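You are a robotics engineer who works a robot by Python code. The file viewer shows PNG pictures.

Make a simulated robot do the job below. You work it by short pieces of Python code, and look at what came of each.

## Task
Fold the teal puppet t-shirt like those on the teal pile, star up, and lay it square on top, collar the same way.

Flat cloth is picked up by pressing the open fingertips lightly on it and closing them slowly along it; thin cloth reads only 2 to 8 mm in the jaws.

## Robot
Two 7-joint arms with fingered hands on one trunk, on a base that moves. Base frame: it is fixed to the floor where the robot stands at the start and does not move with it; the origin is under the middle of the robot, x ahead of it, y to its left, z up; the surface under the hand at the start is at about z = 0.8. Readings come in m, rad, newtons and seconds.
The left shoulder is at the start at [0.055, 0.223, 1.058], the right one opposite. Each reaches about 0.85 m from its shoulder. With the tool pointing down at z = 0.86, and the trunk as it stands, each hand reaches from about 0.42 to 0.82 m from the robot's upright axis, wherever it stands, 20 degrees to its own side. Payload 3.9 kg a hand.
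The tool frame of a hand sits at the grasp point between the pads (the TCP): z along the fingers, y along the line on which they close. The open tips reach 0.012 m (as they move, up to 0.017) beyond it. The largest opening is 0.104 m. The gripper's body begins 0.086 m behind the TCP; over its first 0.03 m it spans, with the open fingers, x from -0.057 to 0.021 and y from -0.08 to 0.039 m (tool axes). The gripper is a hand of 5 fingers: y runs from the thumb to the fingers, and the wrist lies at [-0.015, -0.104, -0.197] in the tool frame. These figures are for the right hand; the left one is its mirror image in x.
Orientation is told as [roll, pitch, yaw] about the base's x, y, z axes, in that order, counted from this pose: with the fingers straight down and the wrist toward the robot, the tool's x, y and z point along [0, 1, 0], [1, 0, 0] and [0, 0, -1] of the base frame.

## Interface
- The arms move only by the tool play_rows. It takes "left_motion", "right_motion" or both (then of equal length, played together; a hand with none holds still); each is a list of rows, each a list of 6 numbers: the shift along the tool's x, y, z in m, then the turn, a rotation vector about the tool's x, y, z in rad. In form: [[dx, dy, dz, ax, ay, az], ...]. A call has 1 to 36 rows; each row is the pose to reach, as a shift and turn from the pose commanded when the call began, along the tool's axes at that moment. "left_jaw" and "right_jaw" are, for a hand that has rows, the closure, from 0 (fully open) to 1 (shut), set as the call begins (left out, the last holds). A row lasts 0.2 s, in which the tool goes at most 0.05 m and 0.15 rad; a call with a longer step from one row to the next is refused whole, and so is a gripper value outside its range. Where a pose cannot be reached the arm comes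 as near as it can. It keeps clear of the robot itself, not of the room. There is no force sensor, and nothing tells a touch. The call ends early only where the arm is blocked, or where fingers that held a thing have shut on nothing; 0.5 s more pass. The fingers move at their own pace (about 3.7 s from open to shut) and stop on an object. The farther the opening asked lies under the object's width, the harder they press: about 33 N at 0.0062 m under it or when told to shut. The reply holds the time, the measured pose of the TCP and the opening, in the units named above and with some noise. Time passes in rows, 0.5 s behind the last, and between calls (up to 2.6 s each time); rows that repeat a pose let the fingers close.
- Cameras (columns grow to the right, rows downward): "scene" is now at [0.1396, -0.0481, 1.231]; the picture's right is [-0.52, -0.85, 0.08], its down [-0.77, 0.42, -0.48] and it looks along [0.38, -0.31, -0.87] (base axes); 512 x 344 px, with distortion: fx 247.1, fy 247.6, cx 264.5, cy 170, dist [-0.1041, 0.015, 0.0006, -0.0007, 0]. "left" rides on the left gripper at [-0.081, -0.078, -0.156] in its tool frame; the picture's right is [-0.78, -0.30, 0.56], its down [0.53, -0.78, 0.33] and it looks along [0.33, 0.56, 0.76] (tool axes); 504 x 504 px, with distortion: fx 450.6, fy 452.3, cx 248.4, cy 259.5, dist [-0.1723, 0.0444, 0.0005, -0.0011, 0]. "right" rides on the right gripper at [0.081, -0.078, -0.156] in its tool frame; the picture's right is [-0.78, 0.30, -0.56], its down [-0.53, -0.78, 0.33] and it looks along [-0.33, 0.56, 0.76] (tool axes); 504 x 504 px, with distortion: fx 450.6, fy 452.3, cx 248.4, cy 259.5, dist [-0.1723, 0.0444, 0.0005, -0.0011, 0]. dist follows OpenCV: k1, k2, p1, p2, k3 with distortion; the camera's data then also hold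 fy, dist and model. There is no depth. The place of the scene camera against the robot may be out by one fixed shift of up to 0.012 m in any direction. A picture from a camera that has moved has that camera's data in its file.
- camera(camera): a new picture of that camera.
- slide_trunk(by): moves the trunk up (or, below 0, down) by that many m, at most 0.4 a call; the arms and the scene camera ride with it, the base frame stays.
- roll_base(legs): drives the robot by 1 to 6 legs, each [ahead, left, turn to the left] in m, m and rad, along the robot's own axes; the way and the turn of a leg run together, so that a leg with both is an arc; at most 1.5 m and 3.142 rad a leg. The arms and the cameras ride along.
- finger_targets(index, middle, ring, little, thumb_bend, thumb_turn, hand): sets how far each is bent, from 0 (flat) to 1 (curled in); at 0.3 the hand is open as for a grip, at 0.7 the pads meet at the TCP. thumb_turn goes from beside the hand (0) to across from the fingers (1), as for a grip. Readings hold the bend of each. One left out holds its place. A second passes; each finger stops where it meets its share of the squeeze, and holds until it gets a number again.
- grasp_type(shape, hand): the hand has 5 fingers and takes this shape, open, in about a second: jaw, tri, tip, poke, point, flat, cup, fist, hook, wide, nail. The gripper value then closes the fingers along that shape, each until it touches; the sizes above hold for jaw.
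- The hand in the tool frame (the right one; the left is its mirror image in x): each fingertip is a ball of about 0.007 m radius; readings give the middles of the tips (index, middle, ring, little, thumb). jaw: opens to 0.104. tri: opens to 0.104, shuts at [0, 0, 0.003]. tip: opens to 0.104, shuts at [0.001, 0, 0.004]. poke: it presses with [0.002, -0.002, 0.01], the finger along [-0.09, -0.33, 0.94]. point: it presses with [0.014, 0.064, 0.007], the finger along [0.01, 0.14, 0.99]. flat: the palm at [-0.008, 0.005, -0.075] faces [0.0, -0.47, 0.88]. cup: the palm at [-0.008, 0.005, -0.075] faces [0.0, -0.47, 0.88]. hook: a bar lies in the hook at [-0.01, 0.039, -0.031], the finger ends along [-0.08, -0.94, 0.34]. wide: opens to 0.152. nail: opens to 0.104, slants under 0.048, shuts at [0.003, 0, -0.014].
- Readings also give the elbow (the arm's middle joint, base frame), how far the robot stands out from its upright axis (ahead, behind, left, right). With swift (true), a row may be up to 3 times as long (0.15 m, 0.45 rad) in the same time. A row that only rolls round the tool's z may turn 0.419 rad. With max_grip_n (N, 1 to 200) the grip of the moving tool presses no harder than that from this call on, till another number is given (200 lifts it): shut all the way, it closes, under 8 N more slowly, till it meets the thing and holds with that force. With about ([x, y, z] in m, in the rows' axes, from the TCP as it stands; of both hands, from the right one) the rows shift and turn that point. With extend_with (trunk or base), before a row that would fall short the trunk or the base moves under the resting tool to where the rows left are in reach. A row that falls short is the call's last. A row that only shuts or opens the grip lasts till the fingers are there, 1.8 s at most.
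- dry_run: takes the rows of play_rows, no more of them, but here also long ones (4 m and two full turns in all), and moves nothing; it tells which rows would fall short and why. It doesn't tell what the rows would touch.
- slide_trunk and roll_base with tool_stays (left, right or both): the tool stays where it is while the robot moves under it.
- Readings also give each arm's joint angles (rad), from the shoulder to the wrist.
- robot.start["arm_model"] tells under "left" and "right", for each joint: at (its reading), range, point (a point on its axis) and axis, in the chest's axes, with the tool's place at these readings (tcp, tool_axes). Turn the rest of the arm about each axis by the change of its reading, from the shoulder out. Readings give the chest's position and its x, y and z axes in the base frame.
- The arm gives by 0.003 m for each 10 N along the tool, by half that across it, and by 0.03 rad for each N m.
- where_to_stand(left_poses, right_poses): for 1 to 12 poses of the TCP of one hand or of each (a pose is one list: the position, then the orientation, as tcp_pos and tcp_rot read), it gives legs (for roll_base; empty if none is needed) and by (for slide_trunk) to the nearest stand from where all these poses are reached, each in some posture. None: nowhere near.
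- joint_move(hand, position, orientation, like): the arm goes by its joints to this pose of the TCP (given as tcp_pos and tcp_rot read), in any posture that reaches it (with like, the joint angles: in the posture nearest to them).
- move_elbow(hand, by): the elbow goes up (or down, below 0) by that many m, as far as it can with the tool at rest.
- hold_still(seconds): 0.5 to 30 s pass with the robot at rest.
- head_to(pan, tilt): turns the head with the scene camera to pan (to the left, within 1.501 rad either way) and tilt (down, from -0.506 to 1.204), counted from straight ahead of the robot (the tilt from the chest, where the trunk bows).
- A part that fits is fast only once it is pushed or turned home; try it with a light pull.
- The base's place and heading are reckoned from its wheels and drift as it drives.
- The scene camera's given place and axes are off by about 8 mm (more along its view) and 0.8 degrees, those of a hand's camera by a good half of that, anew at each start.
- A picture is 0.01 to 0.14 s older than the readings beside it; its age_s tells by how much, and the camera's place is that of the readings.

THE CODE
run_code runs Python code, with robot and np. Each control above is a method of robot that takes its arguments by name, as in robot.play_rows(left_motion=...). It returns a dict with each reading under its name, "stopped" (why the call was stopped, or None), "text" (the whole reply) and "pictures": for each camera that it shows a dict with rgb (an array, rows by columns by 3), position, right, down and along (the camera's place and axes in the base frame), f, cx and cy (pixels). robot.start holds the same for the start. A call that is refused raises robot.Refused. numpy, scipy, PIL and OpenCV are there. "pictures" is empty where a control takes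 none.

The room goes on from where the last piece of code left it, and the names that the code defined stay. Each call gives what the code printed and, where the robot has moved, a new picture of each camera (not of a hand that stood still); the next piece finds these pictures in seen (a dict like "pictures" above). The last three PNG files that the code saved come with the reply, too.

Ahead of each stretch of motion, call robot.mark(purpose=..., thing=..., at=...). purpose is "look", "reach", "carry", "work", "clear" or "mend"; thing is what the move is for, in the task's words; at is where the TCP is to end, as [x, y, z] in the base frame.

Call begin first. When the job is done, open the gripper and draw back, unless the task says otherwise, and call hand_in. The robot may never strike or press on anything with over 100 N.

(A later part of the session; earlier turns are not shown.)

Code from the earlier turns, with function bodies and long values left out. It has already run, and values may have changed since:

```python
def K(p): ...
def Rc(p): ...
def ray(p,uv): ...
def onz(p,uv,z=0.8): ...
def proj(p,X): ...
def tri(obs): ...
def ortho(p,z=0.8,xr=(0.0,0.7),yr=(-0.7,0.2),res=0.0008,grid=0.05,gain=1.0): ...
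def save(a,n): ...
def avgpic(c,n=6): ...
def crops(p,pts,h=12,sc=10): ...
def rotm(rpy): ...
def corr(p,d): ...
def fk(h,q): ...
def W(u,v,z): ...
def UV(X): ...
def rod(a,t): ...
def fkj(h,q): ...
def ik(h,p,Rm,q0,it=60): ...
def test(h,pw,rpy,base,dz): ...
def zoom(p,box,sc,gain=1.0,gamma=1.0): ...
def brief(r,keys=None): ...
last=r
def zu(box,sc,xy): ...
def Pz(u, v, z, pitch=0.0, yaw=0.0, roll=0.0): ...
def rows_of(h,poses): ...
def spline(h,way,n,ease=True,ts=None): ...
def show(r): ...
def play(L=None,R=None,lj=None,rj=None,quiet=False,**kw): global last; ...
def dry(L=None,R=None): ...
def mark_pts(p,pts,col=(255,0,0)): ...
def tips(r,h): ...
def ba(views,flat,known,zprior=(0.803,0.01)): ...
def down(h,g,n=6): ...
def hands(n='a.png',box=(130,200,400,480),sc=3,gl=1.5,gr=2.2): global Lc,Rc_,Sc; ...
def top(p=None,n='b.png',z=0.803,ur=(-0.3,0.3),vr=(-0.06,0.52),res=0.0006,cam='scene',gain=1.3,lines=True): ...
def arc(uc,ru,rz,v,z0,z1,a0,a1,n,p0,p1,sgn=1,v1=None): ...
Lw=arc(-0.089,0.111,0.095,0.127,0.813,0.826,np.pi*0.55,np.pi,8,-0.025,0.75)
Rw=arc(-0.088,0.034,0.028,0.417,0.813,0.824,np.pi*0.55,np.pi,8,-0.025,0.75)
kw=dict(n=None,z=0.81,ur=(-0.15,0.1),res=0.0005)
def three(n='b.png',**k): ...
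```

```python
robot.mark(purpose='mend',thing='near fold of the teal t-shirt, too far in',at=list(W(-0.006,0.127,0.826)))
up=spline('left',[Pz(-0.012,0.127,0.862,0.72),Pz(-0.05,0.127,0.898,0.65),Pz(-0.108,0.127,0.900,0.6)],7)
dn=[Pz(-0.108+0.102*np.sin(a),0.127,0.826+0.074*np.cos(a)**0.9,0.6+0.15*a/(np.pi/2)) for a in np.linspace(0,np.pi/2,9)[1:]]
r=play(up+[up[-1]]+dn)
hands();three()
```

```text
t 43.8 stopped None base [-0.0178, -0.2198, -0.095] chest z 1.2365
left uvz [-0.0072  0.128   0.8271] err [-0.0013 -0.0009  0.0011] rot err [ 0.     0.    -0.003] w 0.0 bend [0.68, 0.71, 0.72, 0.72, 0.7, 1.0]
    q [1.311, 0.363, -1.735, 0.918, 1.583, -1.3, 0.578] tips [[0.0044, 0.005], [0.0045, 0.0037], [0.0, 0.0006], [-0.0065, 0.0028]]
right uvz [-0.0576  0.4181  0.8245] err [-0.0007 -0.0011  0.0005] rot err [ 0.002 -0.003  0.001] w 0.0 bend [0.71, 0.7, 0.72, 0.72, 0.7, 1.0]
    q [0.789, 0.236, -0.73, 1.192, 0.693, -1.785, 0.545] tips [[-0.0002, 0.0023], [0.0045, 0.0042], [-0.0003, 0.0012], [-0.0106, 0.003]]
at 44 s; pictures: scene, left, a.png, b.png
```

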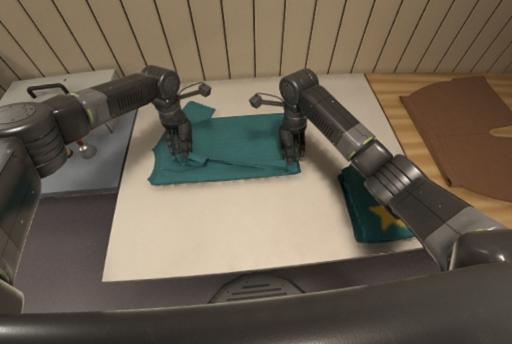

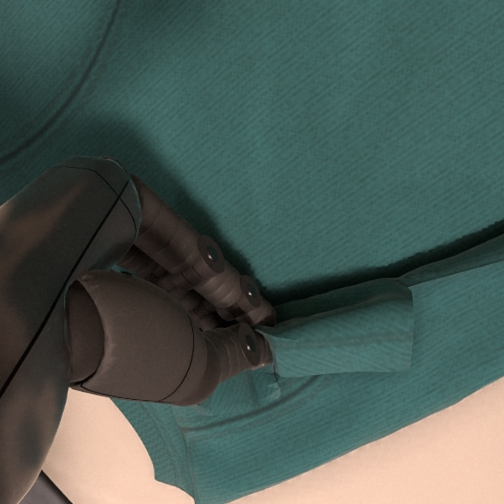

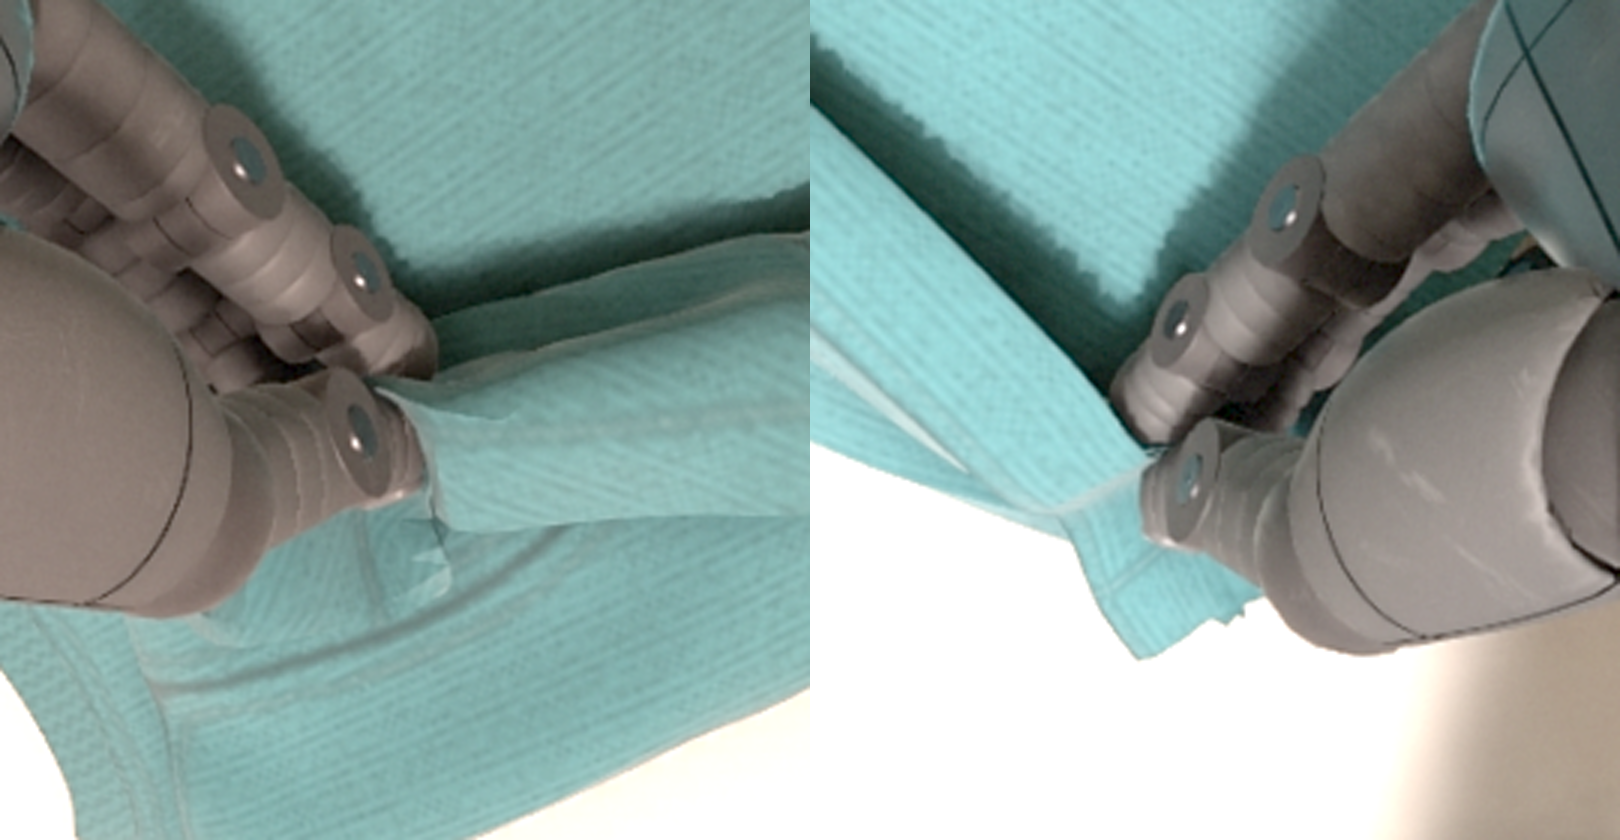

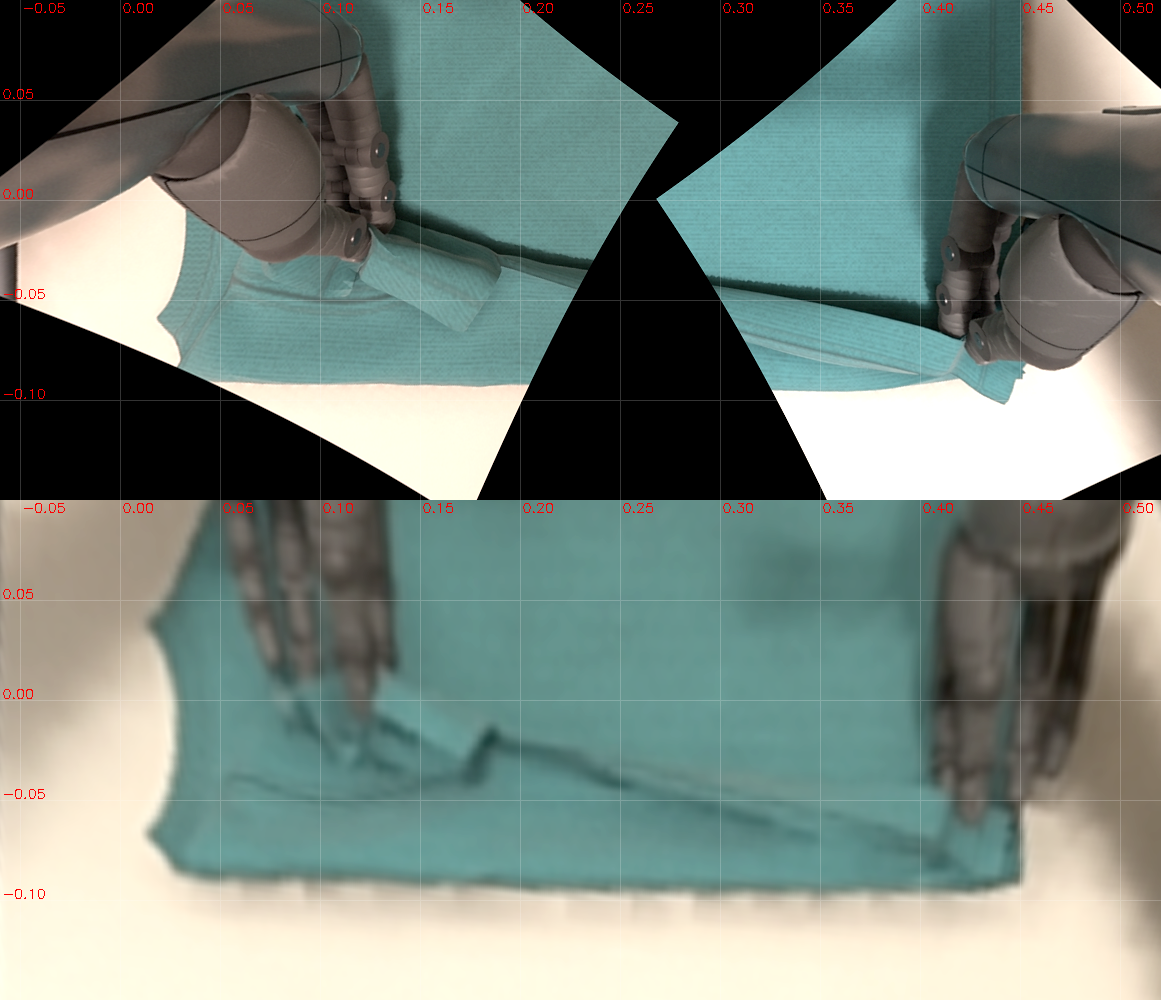

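```python
robot.mark(purpose='clear',thing='near side of the teal t-shirt',at=list(W(0.008,0.127,0.83)))
r=play(spline('left',[Pz(0.003,0.127,0.826,0.75)],2),quiet=True)
r=play(spline('left',[Pz(0.012,0.127,0.829,0.55)],5),spline('right',[Pz(-0.048,0.417,0.828,0.55)],5),lj=0.76,rj=0.76)
hands();three()
```

```text
t 47.0 stopped None base [-0.0178, -0.2198, -0.095] chest z 1.237
left uvz [0.0111 0.1277 0.8302] err [-0.0009 -0.0006  0.0012] rot err [ 0.    -0.002 -0.004] w 0.0251 bend [0.6, 0.61, 0.61, 0.61, 0.61, 1.0]
    q [1.353, 0.45, -1.789, 1.121, 1.447, -1.126, 0.742] tips [[0.0197, 0.0039], [0.0191, 0.0044], [0.0202, 0.0001], [-0.0188, 0.0038]]
right uvz [-0.049   0.418   0.8292] err [-0.0011 -0.0009  0.0012] rot err [-0.004 -0.002 -0.001] w 0.0268 bend [0.6, 0.6, 0.6, 0.6, 0.59, 1.0]
    q [0.719, 0.3, -0.735, 1.4, 0.606, -1.698, 0.613] tips [[0.0201, 0.0044], [0.0209, 0.0041], [0.0204, 0.0], [-0.0211, 0.0026]]
at 47 s; pictures: scene, right, left, a.png, b.png
```

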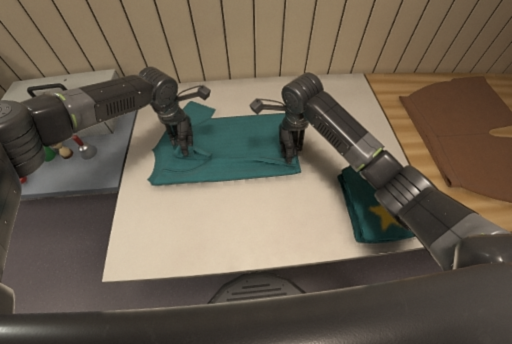

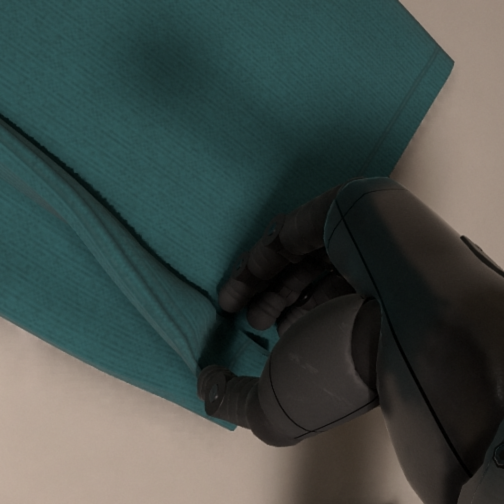

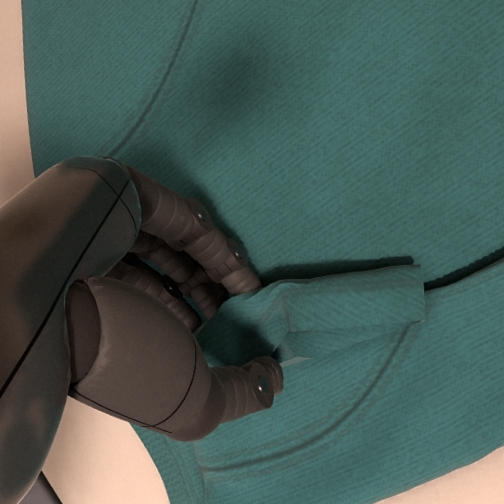

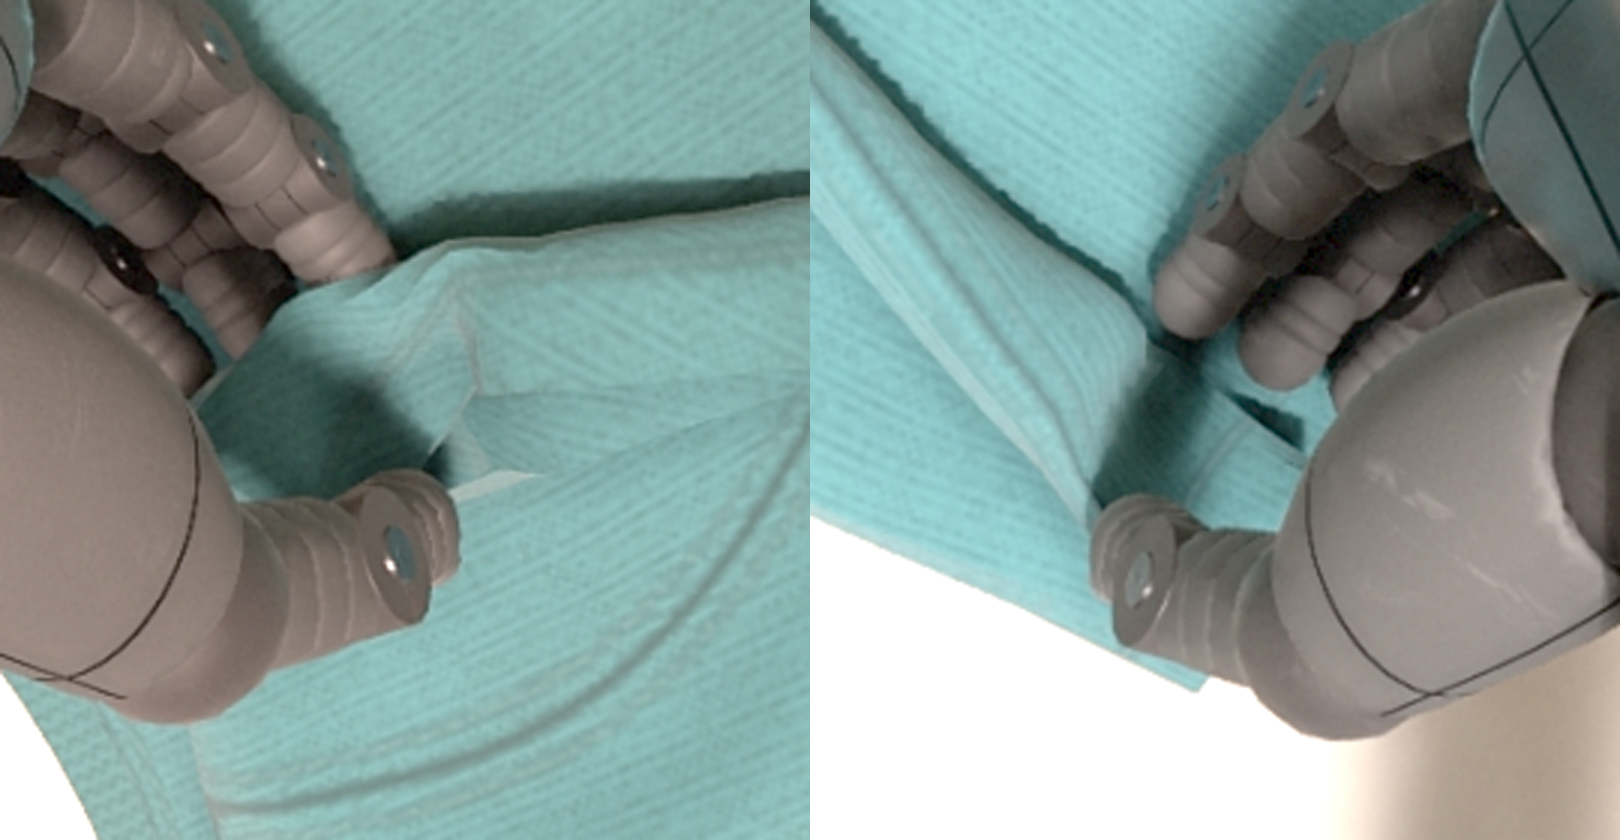

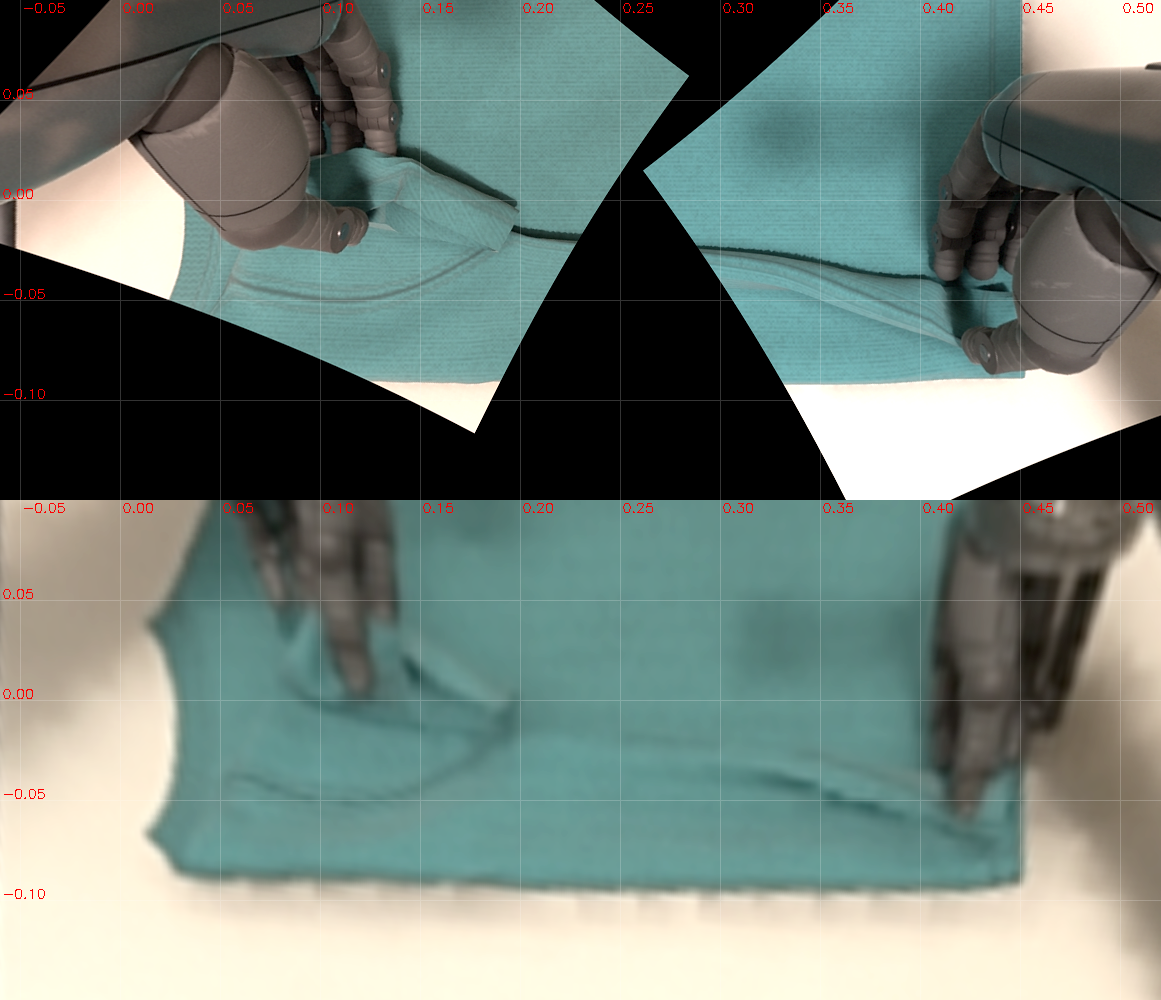

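```python
def at_tip(tip,u,v,z,pitch=0.,yaw=0.,roll=0.):
    p=Pz(u,v,z,pitch,yaw,roll);p[:3]-=rotm(p[3:])@np.array(tip);return p
tl=last['left_fingertips'][4];tr=last['right_fingertips'][4]
print(UV(tips(last,'left')[4]),UV(tips(last,'right')[4]))
def brush(tip,u0,v,z0,zs,du,p0,p1,sg=1):
    out=[at_tip(tip,u0+sg*0.003*f,v,z0+(zs-z0)*f**1.5,p0+(p1-p0)*f) for f in np.arange(1,6)/5]
    out+=[at_tip(tip,u0+sg*(0.003+du*f),v,zs,p1) for f in np.arange(1,8)/7]
    out+=[at_tip(tip,u0+sg*(0.003+du+a),v,zs+b,p1) for a,b in [(0.008,0.008),(0.018,0.022),(0.028,0.036)]]
    return out
robot.mark(purpose='work',thing='smooth the curled edge of the near fold',at=list(W(0.12,0.127,0.855)))
r=play(brush(tl,-0.006,0.122,0.836,0.8155,0.07,0.55,-0.15),brush(tr,-0.068,0.42,0.837,0.8155,0.058,0.55,-0.15))
hands();three()
```

```text
[[-0.0069  0.1276  0.8368]] [[-0.0684  0.4178  0.838 ]]
t 50.9 stopped None base [-0.0178, -0.2198, -0.095] chest z 1.2374
left uvz [0.1118 0.1229 0.8598] err [-0.0013 -0.0008  0.0017] rot err [-0.004  0.002 -0.003] w 0.0248 bend [0.6, 0.61, 0.6, 0.6, 0.61, 1.0]
    q [1.367, 0.548, -1.873, 1.347, 0.581, -0.764, 1.412] tips [[0.0197, 0.0039], [0.0191, 0.0044], [0.0202, 0.0001], [-0.0201, 0.0031]]
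right uvz [0.0411 0.4209 0.8587] err [-0.0004 -0.0007  0.0015] rot err [ 0.004 -0.002 -0.001] w 0.026 bend [0.6, 0.6, 0.6, 0.6, 0.6, 1.0]
    q [0.607, 0.41, -0.794, 1.625, 0.154, -1.187, 0.801] tips [[0.0201, 0.0044], [0.0209, 0.0041], [0.0204, 0.0], [-0.0202, 0.003]]
at 51 s; pictures: scene, right, left, a.png, b.png
```

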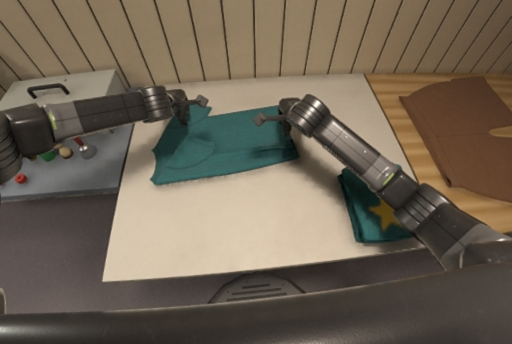

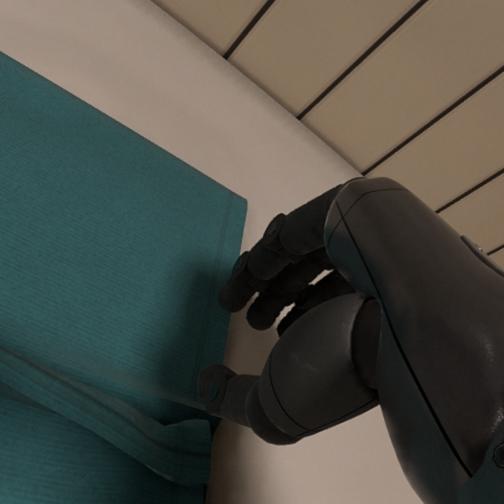

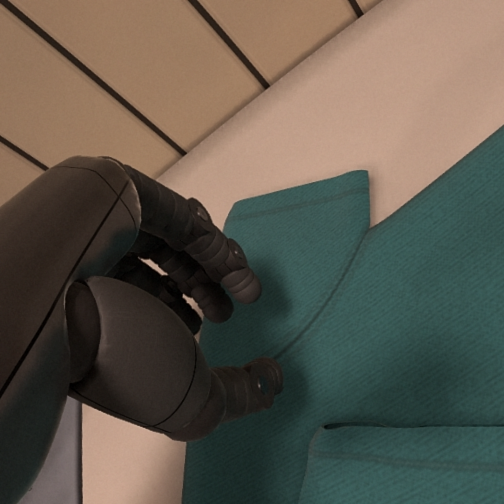

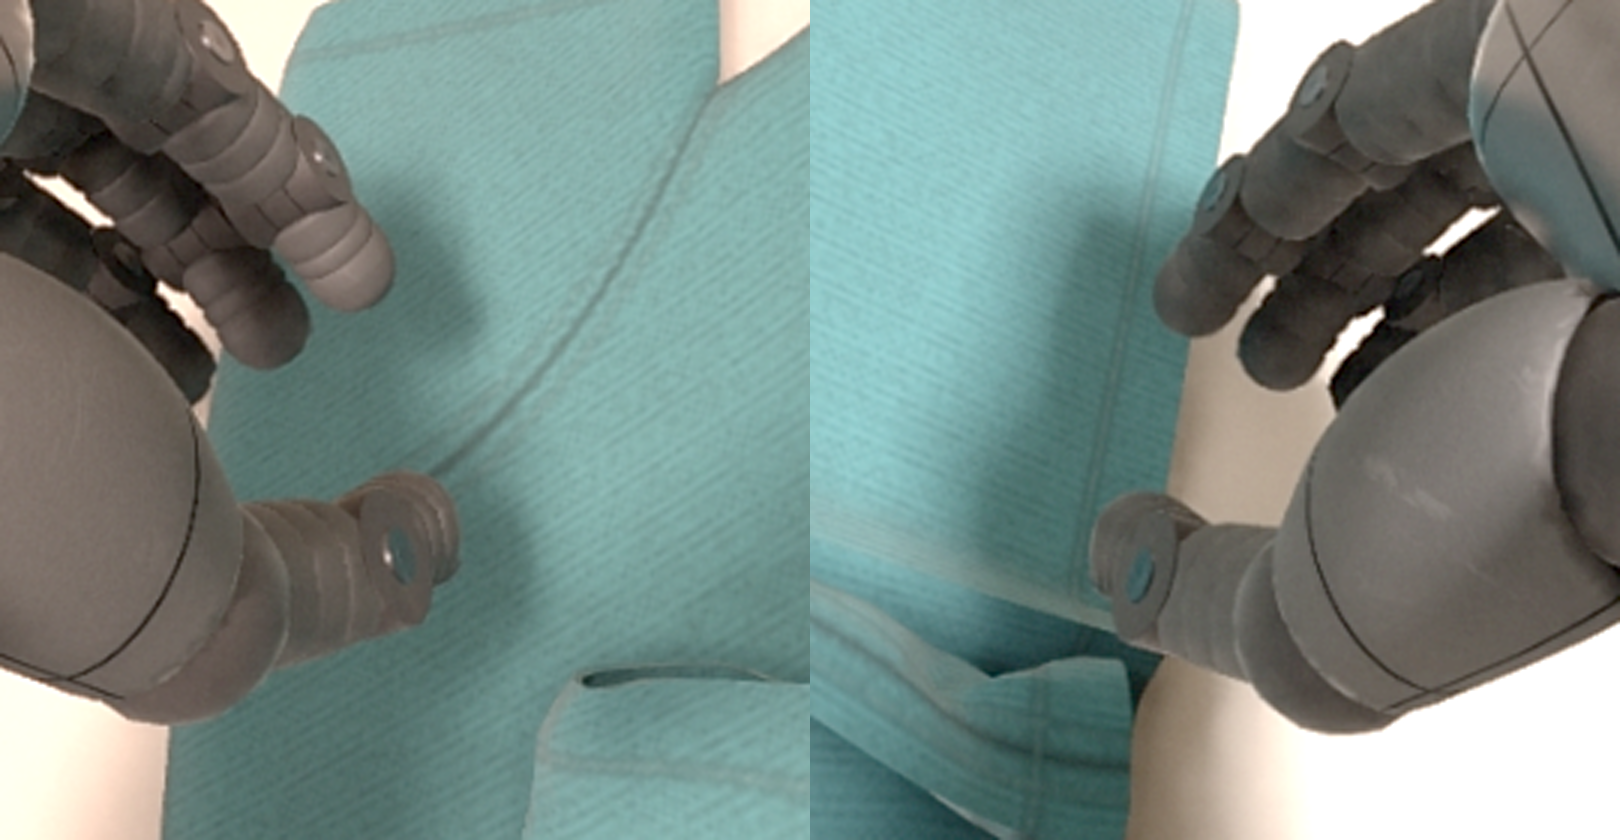

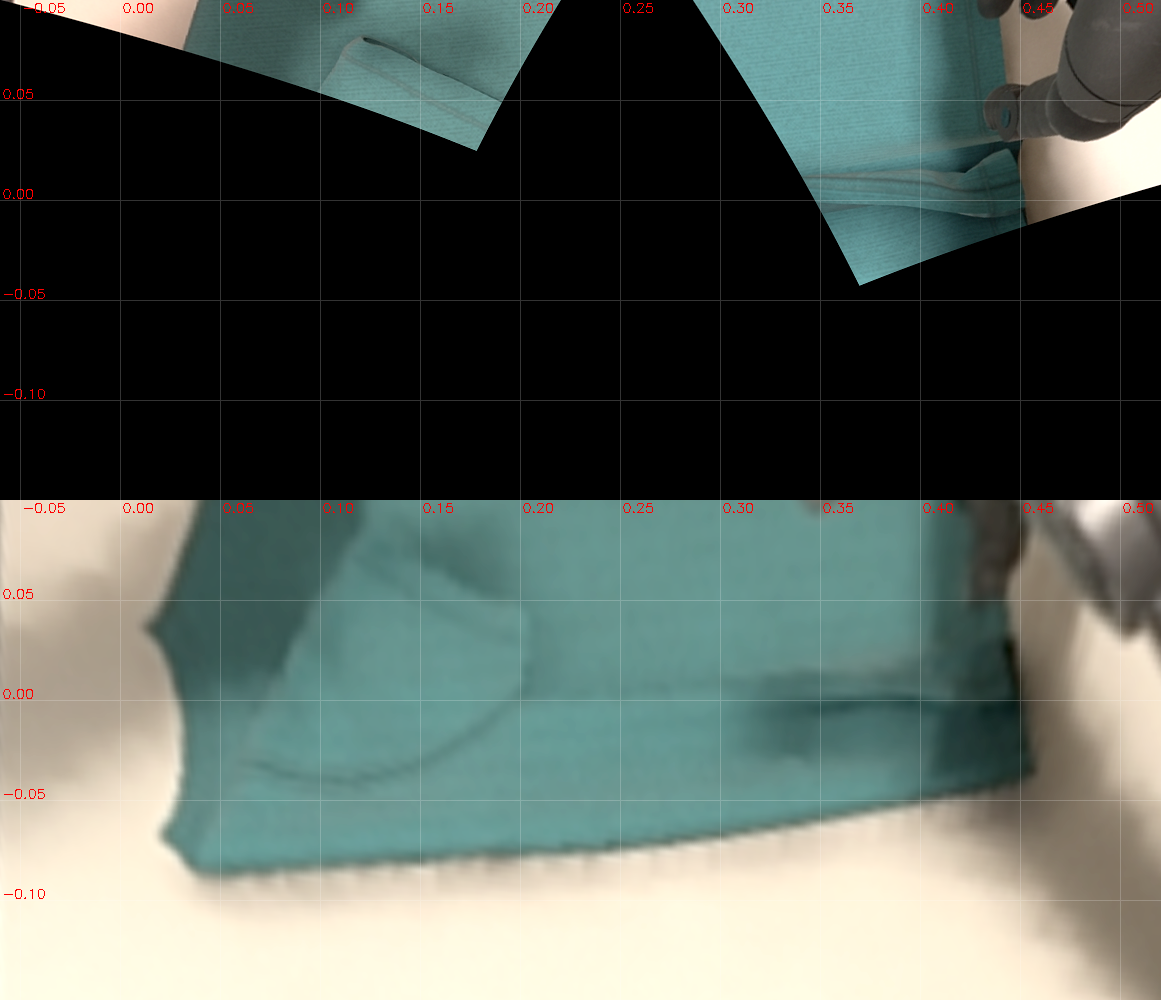

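```python
Sc=avgpic('scene',8)
top(Sc,'a.png',ur=(-0.15,0.3),res=0.0005)
kw=dict(n=None,z=0.803,ur=(-0.1,0.3),res=0.0005)
save(np.maximum(top(Lc,cam='left',**kw),top(Rc_,cam='right',gain=1.8,**kw)),'b.png')
save(zoom(Rc_,(0,300,260,504),5,2.2,0.7),'c.png')
```

```text
at 51 s; pictures: a.png, b.png, c.png
```

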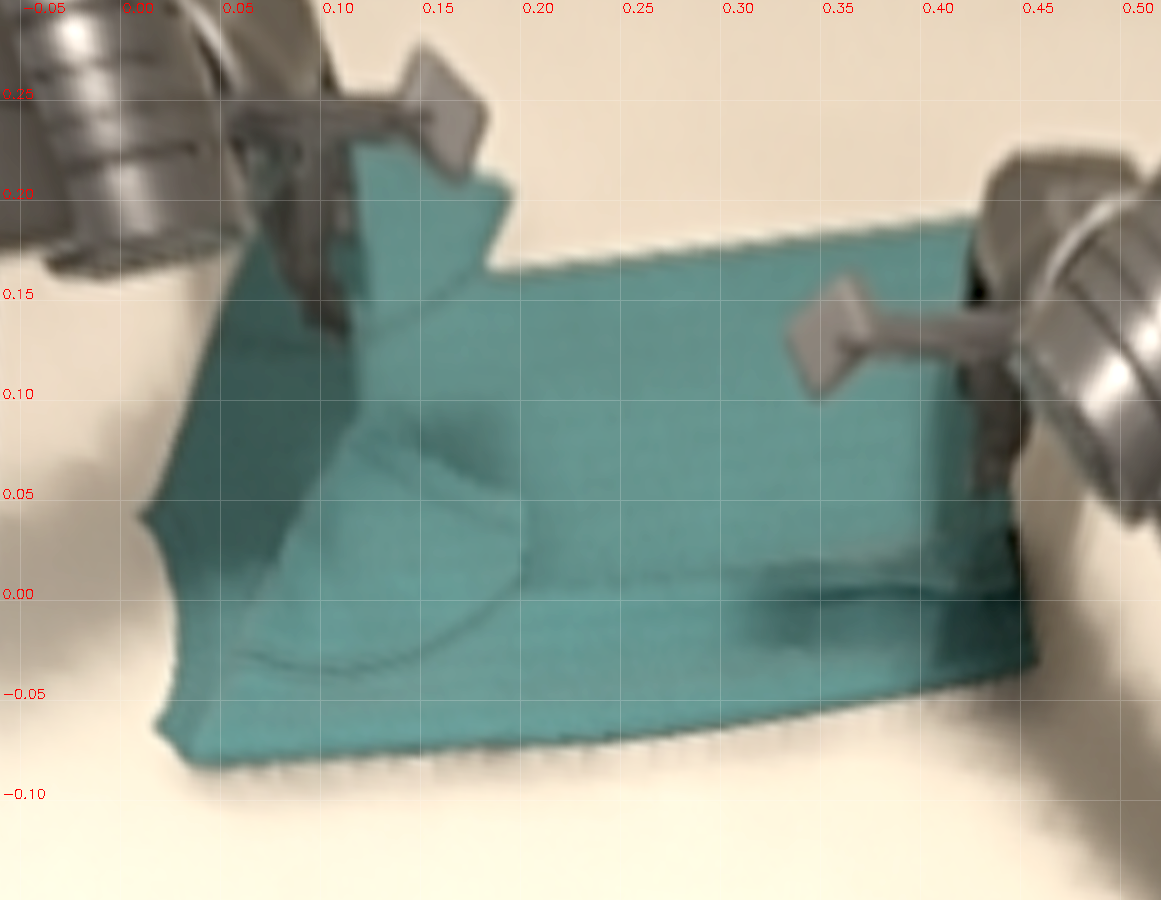

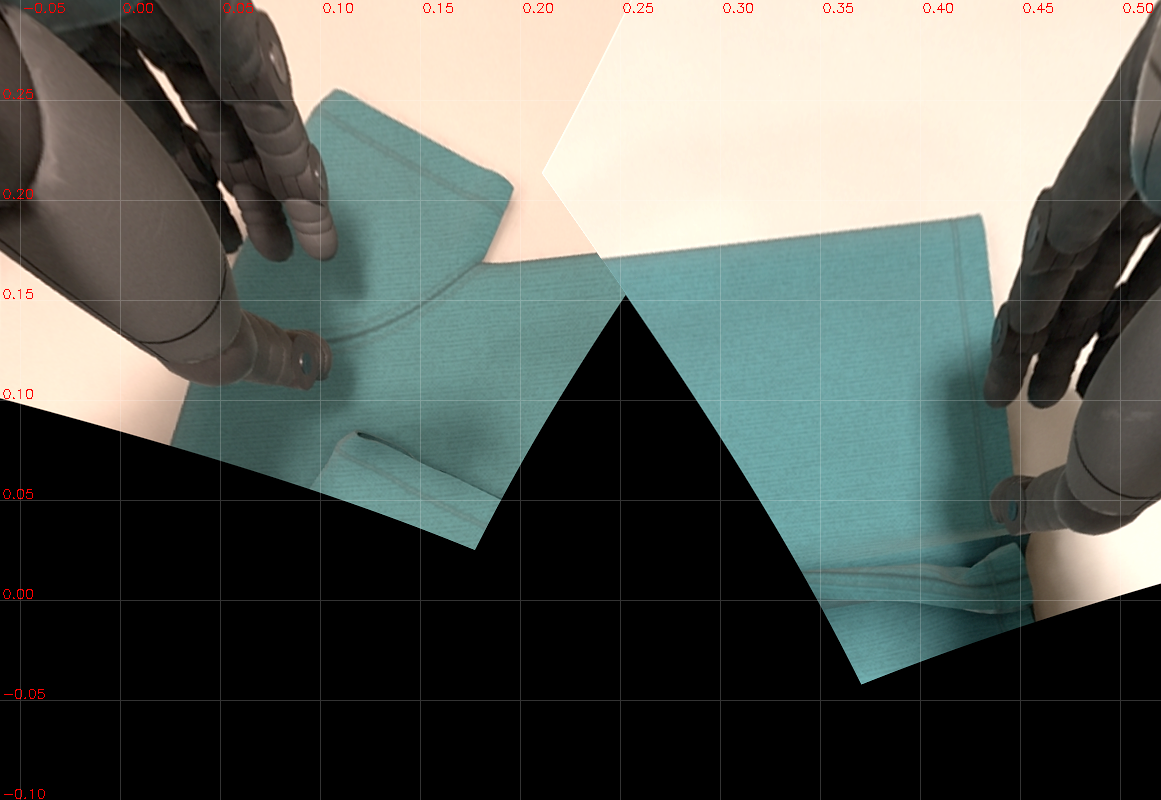

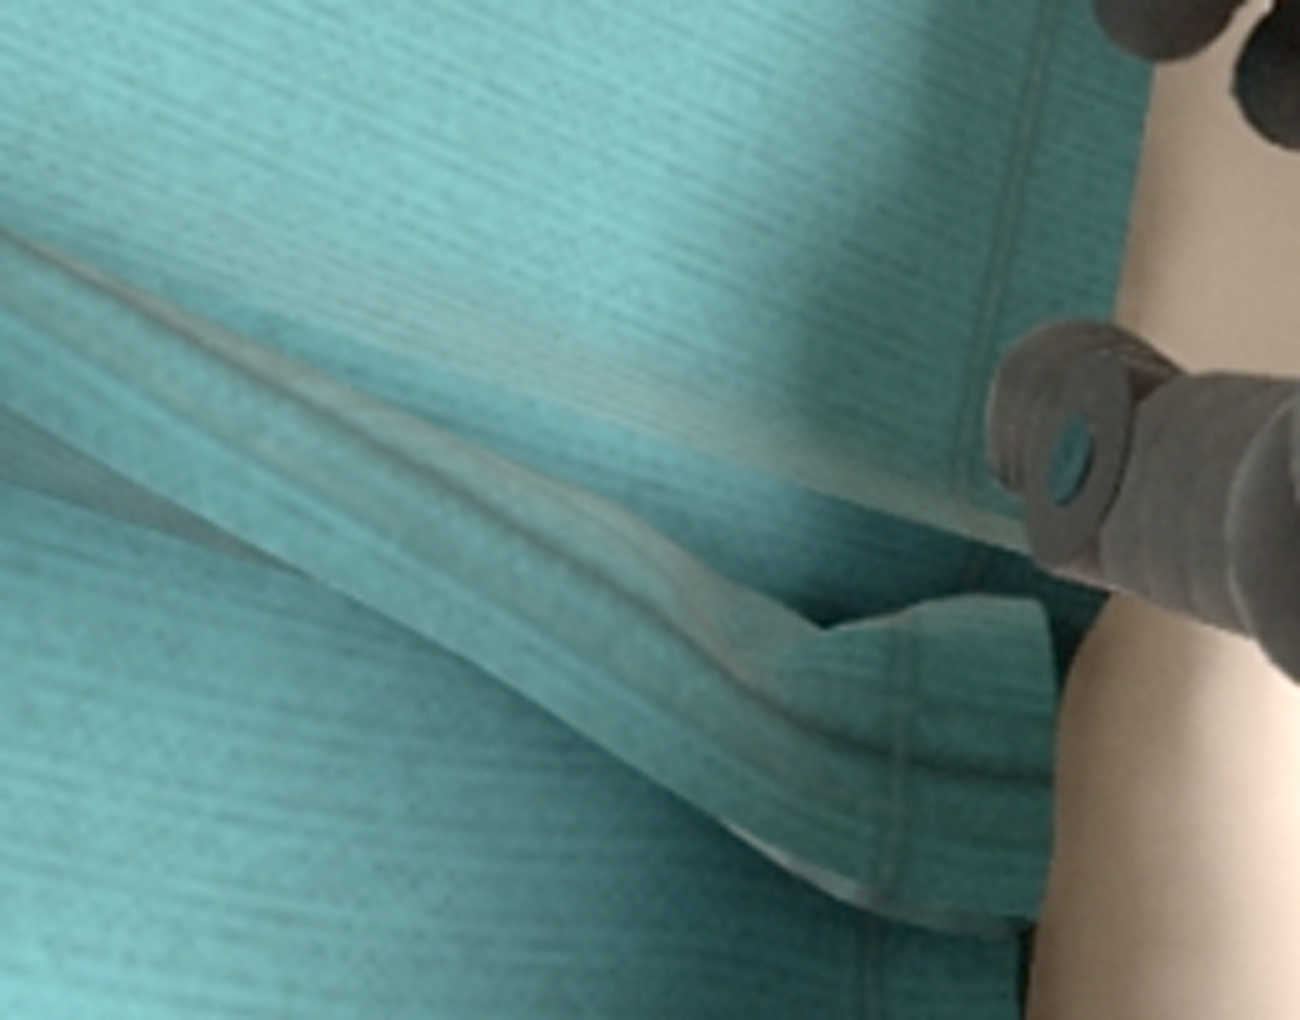

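```python
th=[0,-0.0125,0.003]
g=at_tip(th,-0.028,0.424,0.8095,-0.17,0.1)
robot.mark(purpose='mend',thing='curl and ruck at the hem of the teal t-shirt',at=list(g[:3]))
way=spline('right',[at_tip(th,-0.018,0.424,0.848,-0.17,0.08),at_tip(th,-0.028,0.424,0.828,-0.17,0.1),g],9)
r=play(None,way,rj=0.9)
print(UV(tips(r,'right')))
hands()
```

```text
t 53.1 stopped None base [-0.0178, -0.2198, -0.095] chest z 1.2374
left uvz [0.1117 0.1229 0.86  ] err [-0.0014 -0.0008  0.0019] rot err [-0.004  0.002 -0.003] w 0.0248 bend [0.6, 0.61, 0.6, 0.6, 0.61, 1.0]
    q [1.367, 0.548, -1.873, 1.346, 0.581, -0.764, 1.412] tips [[0.0197, 0.0039], [0.0191, 0.0044], [0.0202, 0.0001], [-0.0201, 0.0031]]
right uvz [-0.0172  0.4236  0.8177] err [-0.0011 -0.0007  0.0031] rot err [-0.002  0.001 -0.001] w 0.0092 bend [0.66, 0.66, 0.66, 0.66, 0.67, 1.0]
    q [0.431, 0.508, -0.812, 1.765, 0.094, -1.075, 0.806] tips [[0.0123, 0.0035], [0.013, 0.004], [0.0127, 0.0008], [-0.0135, 0.0031]]
[[-0.0052  0.4158  0.8163]
 [-0.0028  0.4326  0.816 ]
 [-0.002   0.4493  0.8191]
 [ 0.0002  0.465   0.8322]
 [-0.03    0.4249  0.8124]]
at 53 s; pictures: scene, right, a.png
```

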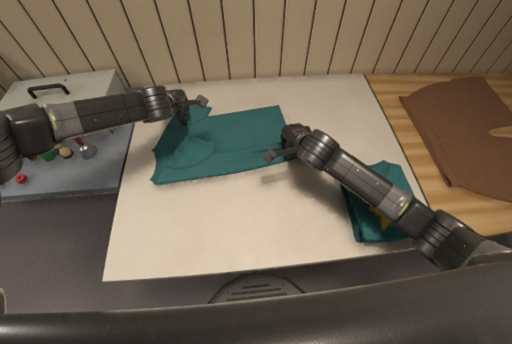

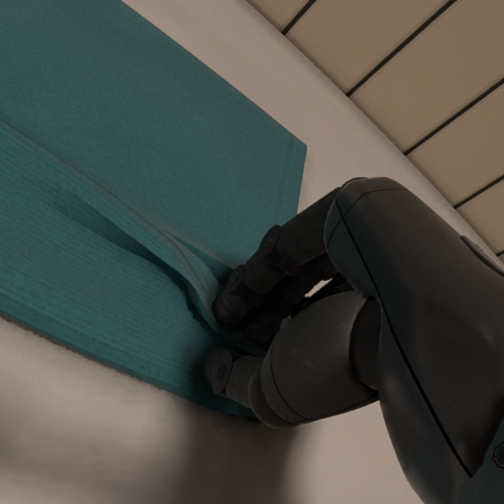

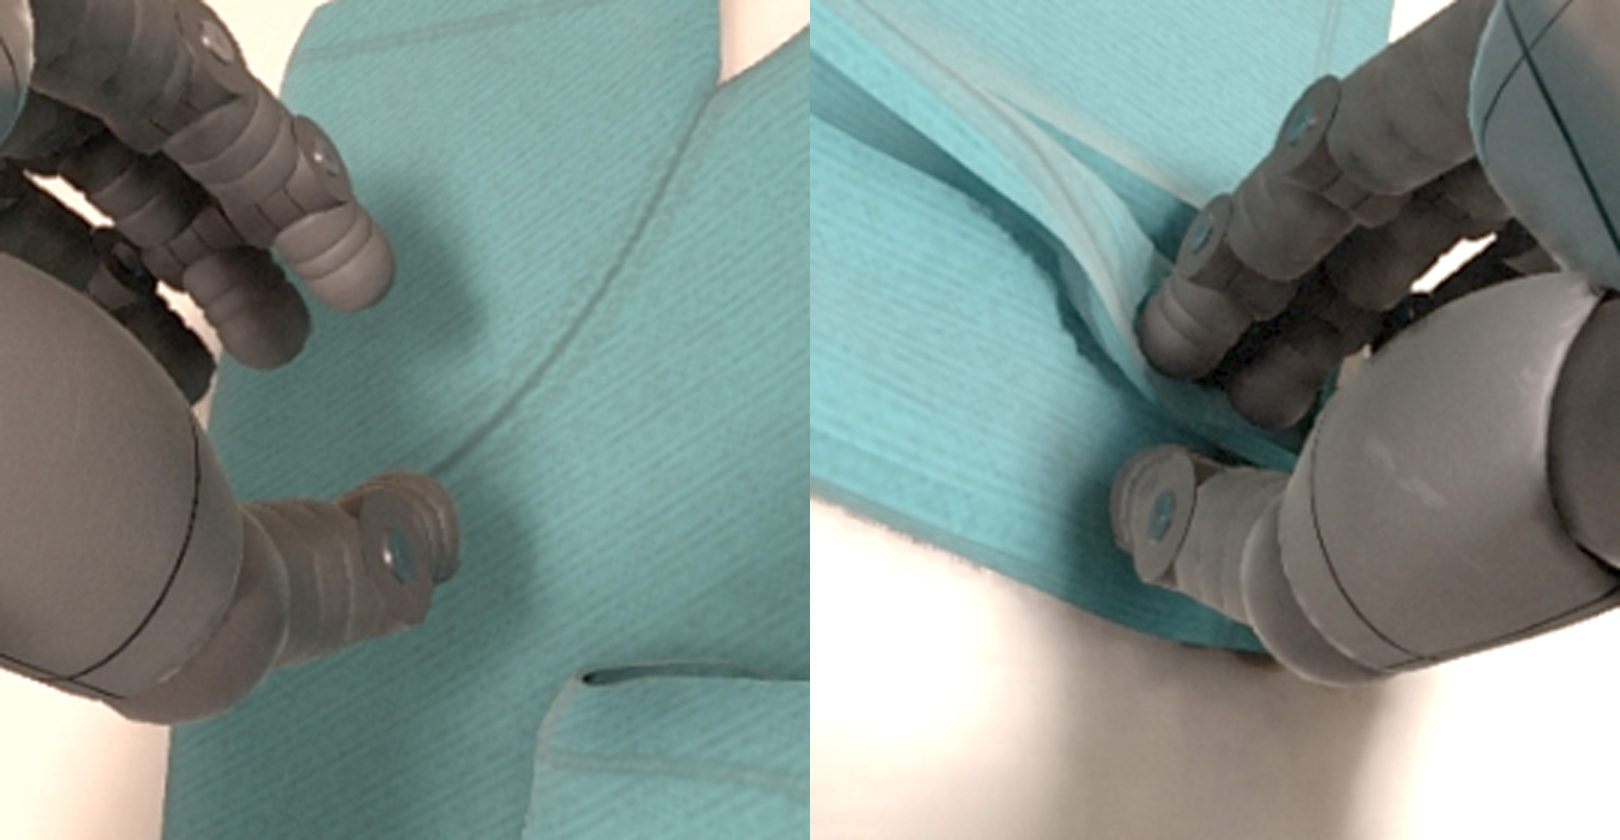

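```python
robot.mark(purpose='mend',thing='curl and ruck at the hem of the teal t-shirt',at=list(W(-0.015,0.424,0.84)))
way=[]
for k in range(1,11):
    y=0.0135+0.0265*min(1,k/9.5);pit=-0.0056/(2*y)
    way.append(at_tip([0,-y,0.003],-0.028-0.024*k/10,0.424+0.002*k/10,0.8097,pit,0.1))
e=way[-1]
way+=[e+[0,0,dz,0,0,0] for dz in (0.006,0.018,0.032,0.04)]
r=play(None,way,rj=0.38)
hands();three(z=0.806,ur=(-0.12,0.22))
```

```text
t 56.4 stopped None base [-0.0178, -0.2198, -0.095] chest z 1.2374
left uvz [0.112  0.1227 0.8597] err [-0.0011 -0.0007  0.0016] rot err [-0.004  0.002 -0.003] w 0.0248 bend [0.6, 0.61, 0.6, 0.6, 0.61, 1.0]
    q [1.367, 0.548, -1.873, 1.346, 0.581, -0.764, 1.412] tips [[0.0197, 0.0039], [0.0191, 0.0044], [0.0202, 0.0001], [-0.0201, 0.0031]]
right uvz [-0.0137  0.4229  0.8563] err [-0.0012 -0.0008  0.0008] rot err [ 0.003  0.    -0.001] w 0.0636 bend [0.45, 0.45, 0.45, 0.45, 0.46, 1.0]
    q [0.548, 0.508, -0.805, 1.798, 0.271, -1.253, 0.749] tips [[0.0395, 0.0034], [0.0396, 0.0043], [0.0394, 0.001], [-0.0399, 0.0037]]
at 56 s; pictures: scene, right, a.png, b.png
```

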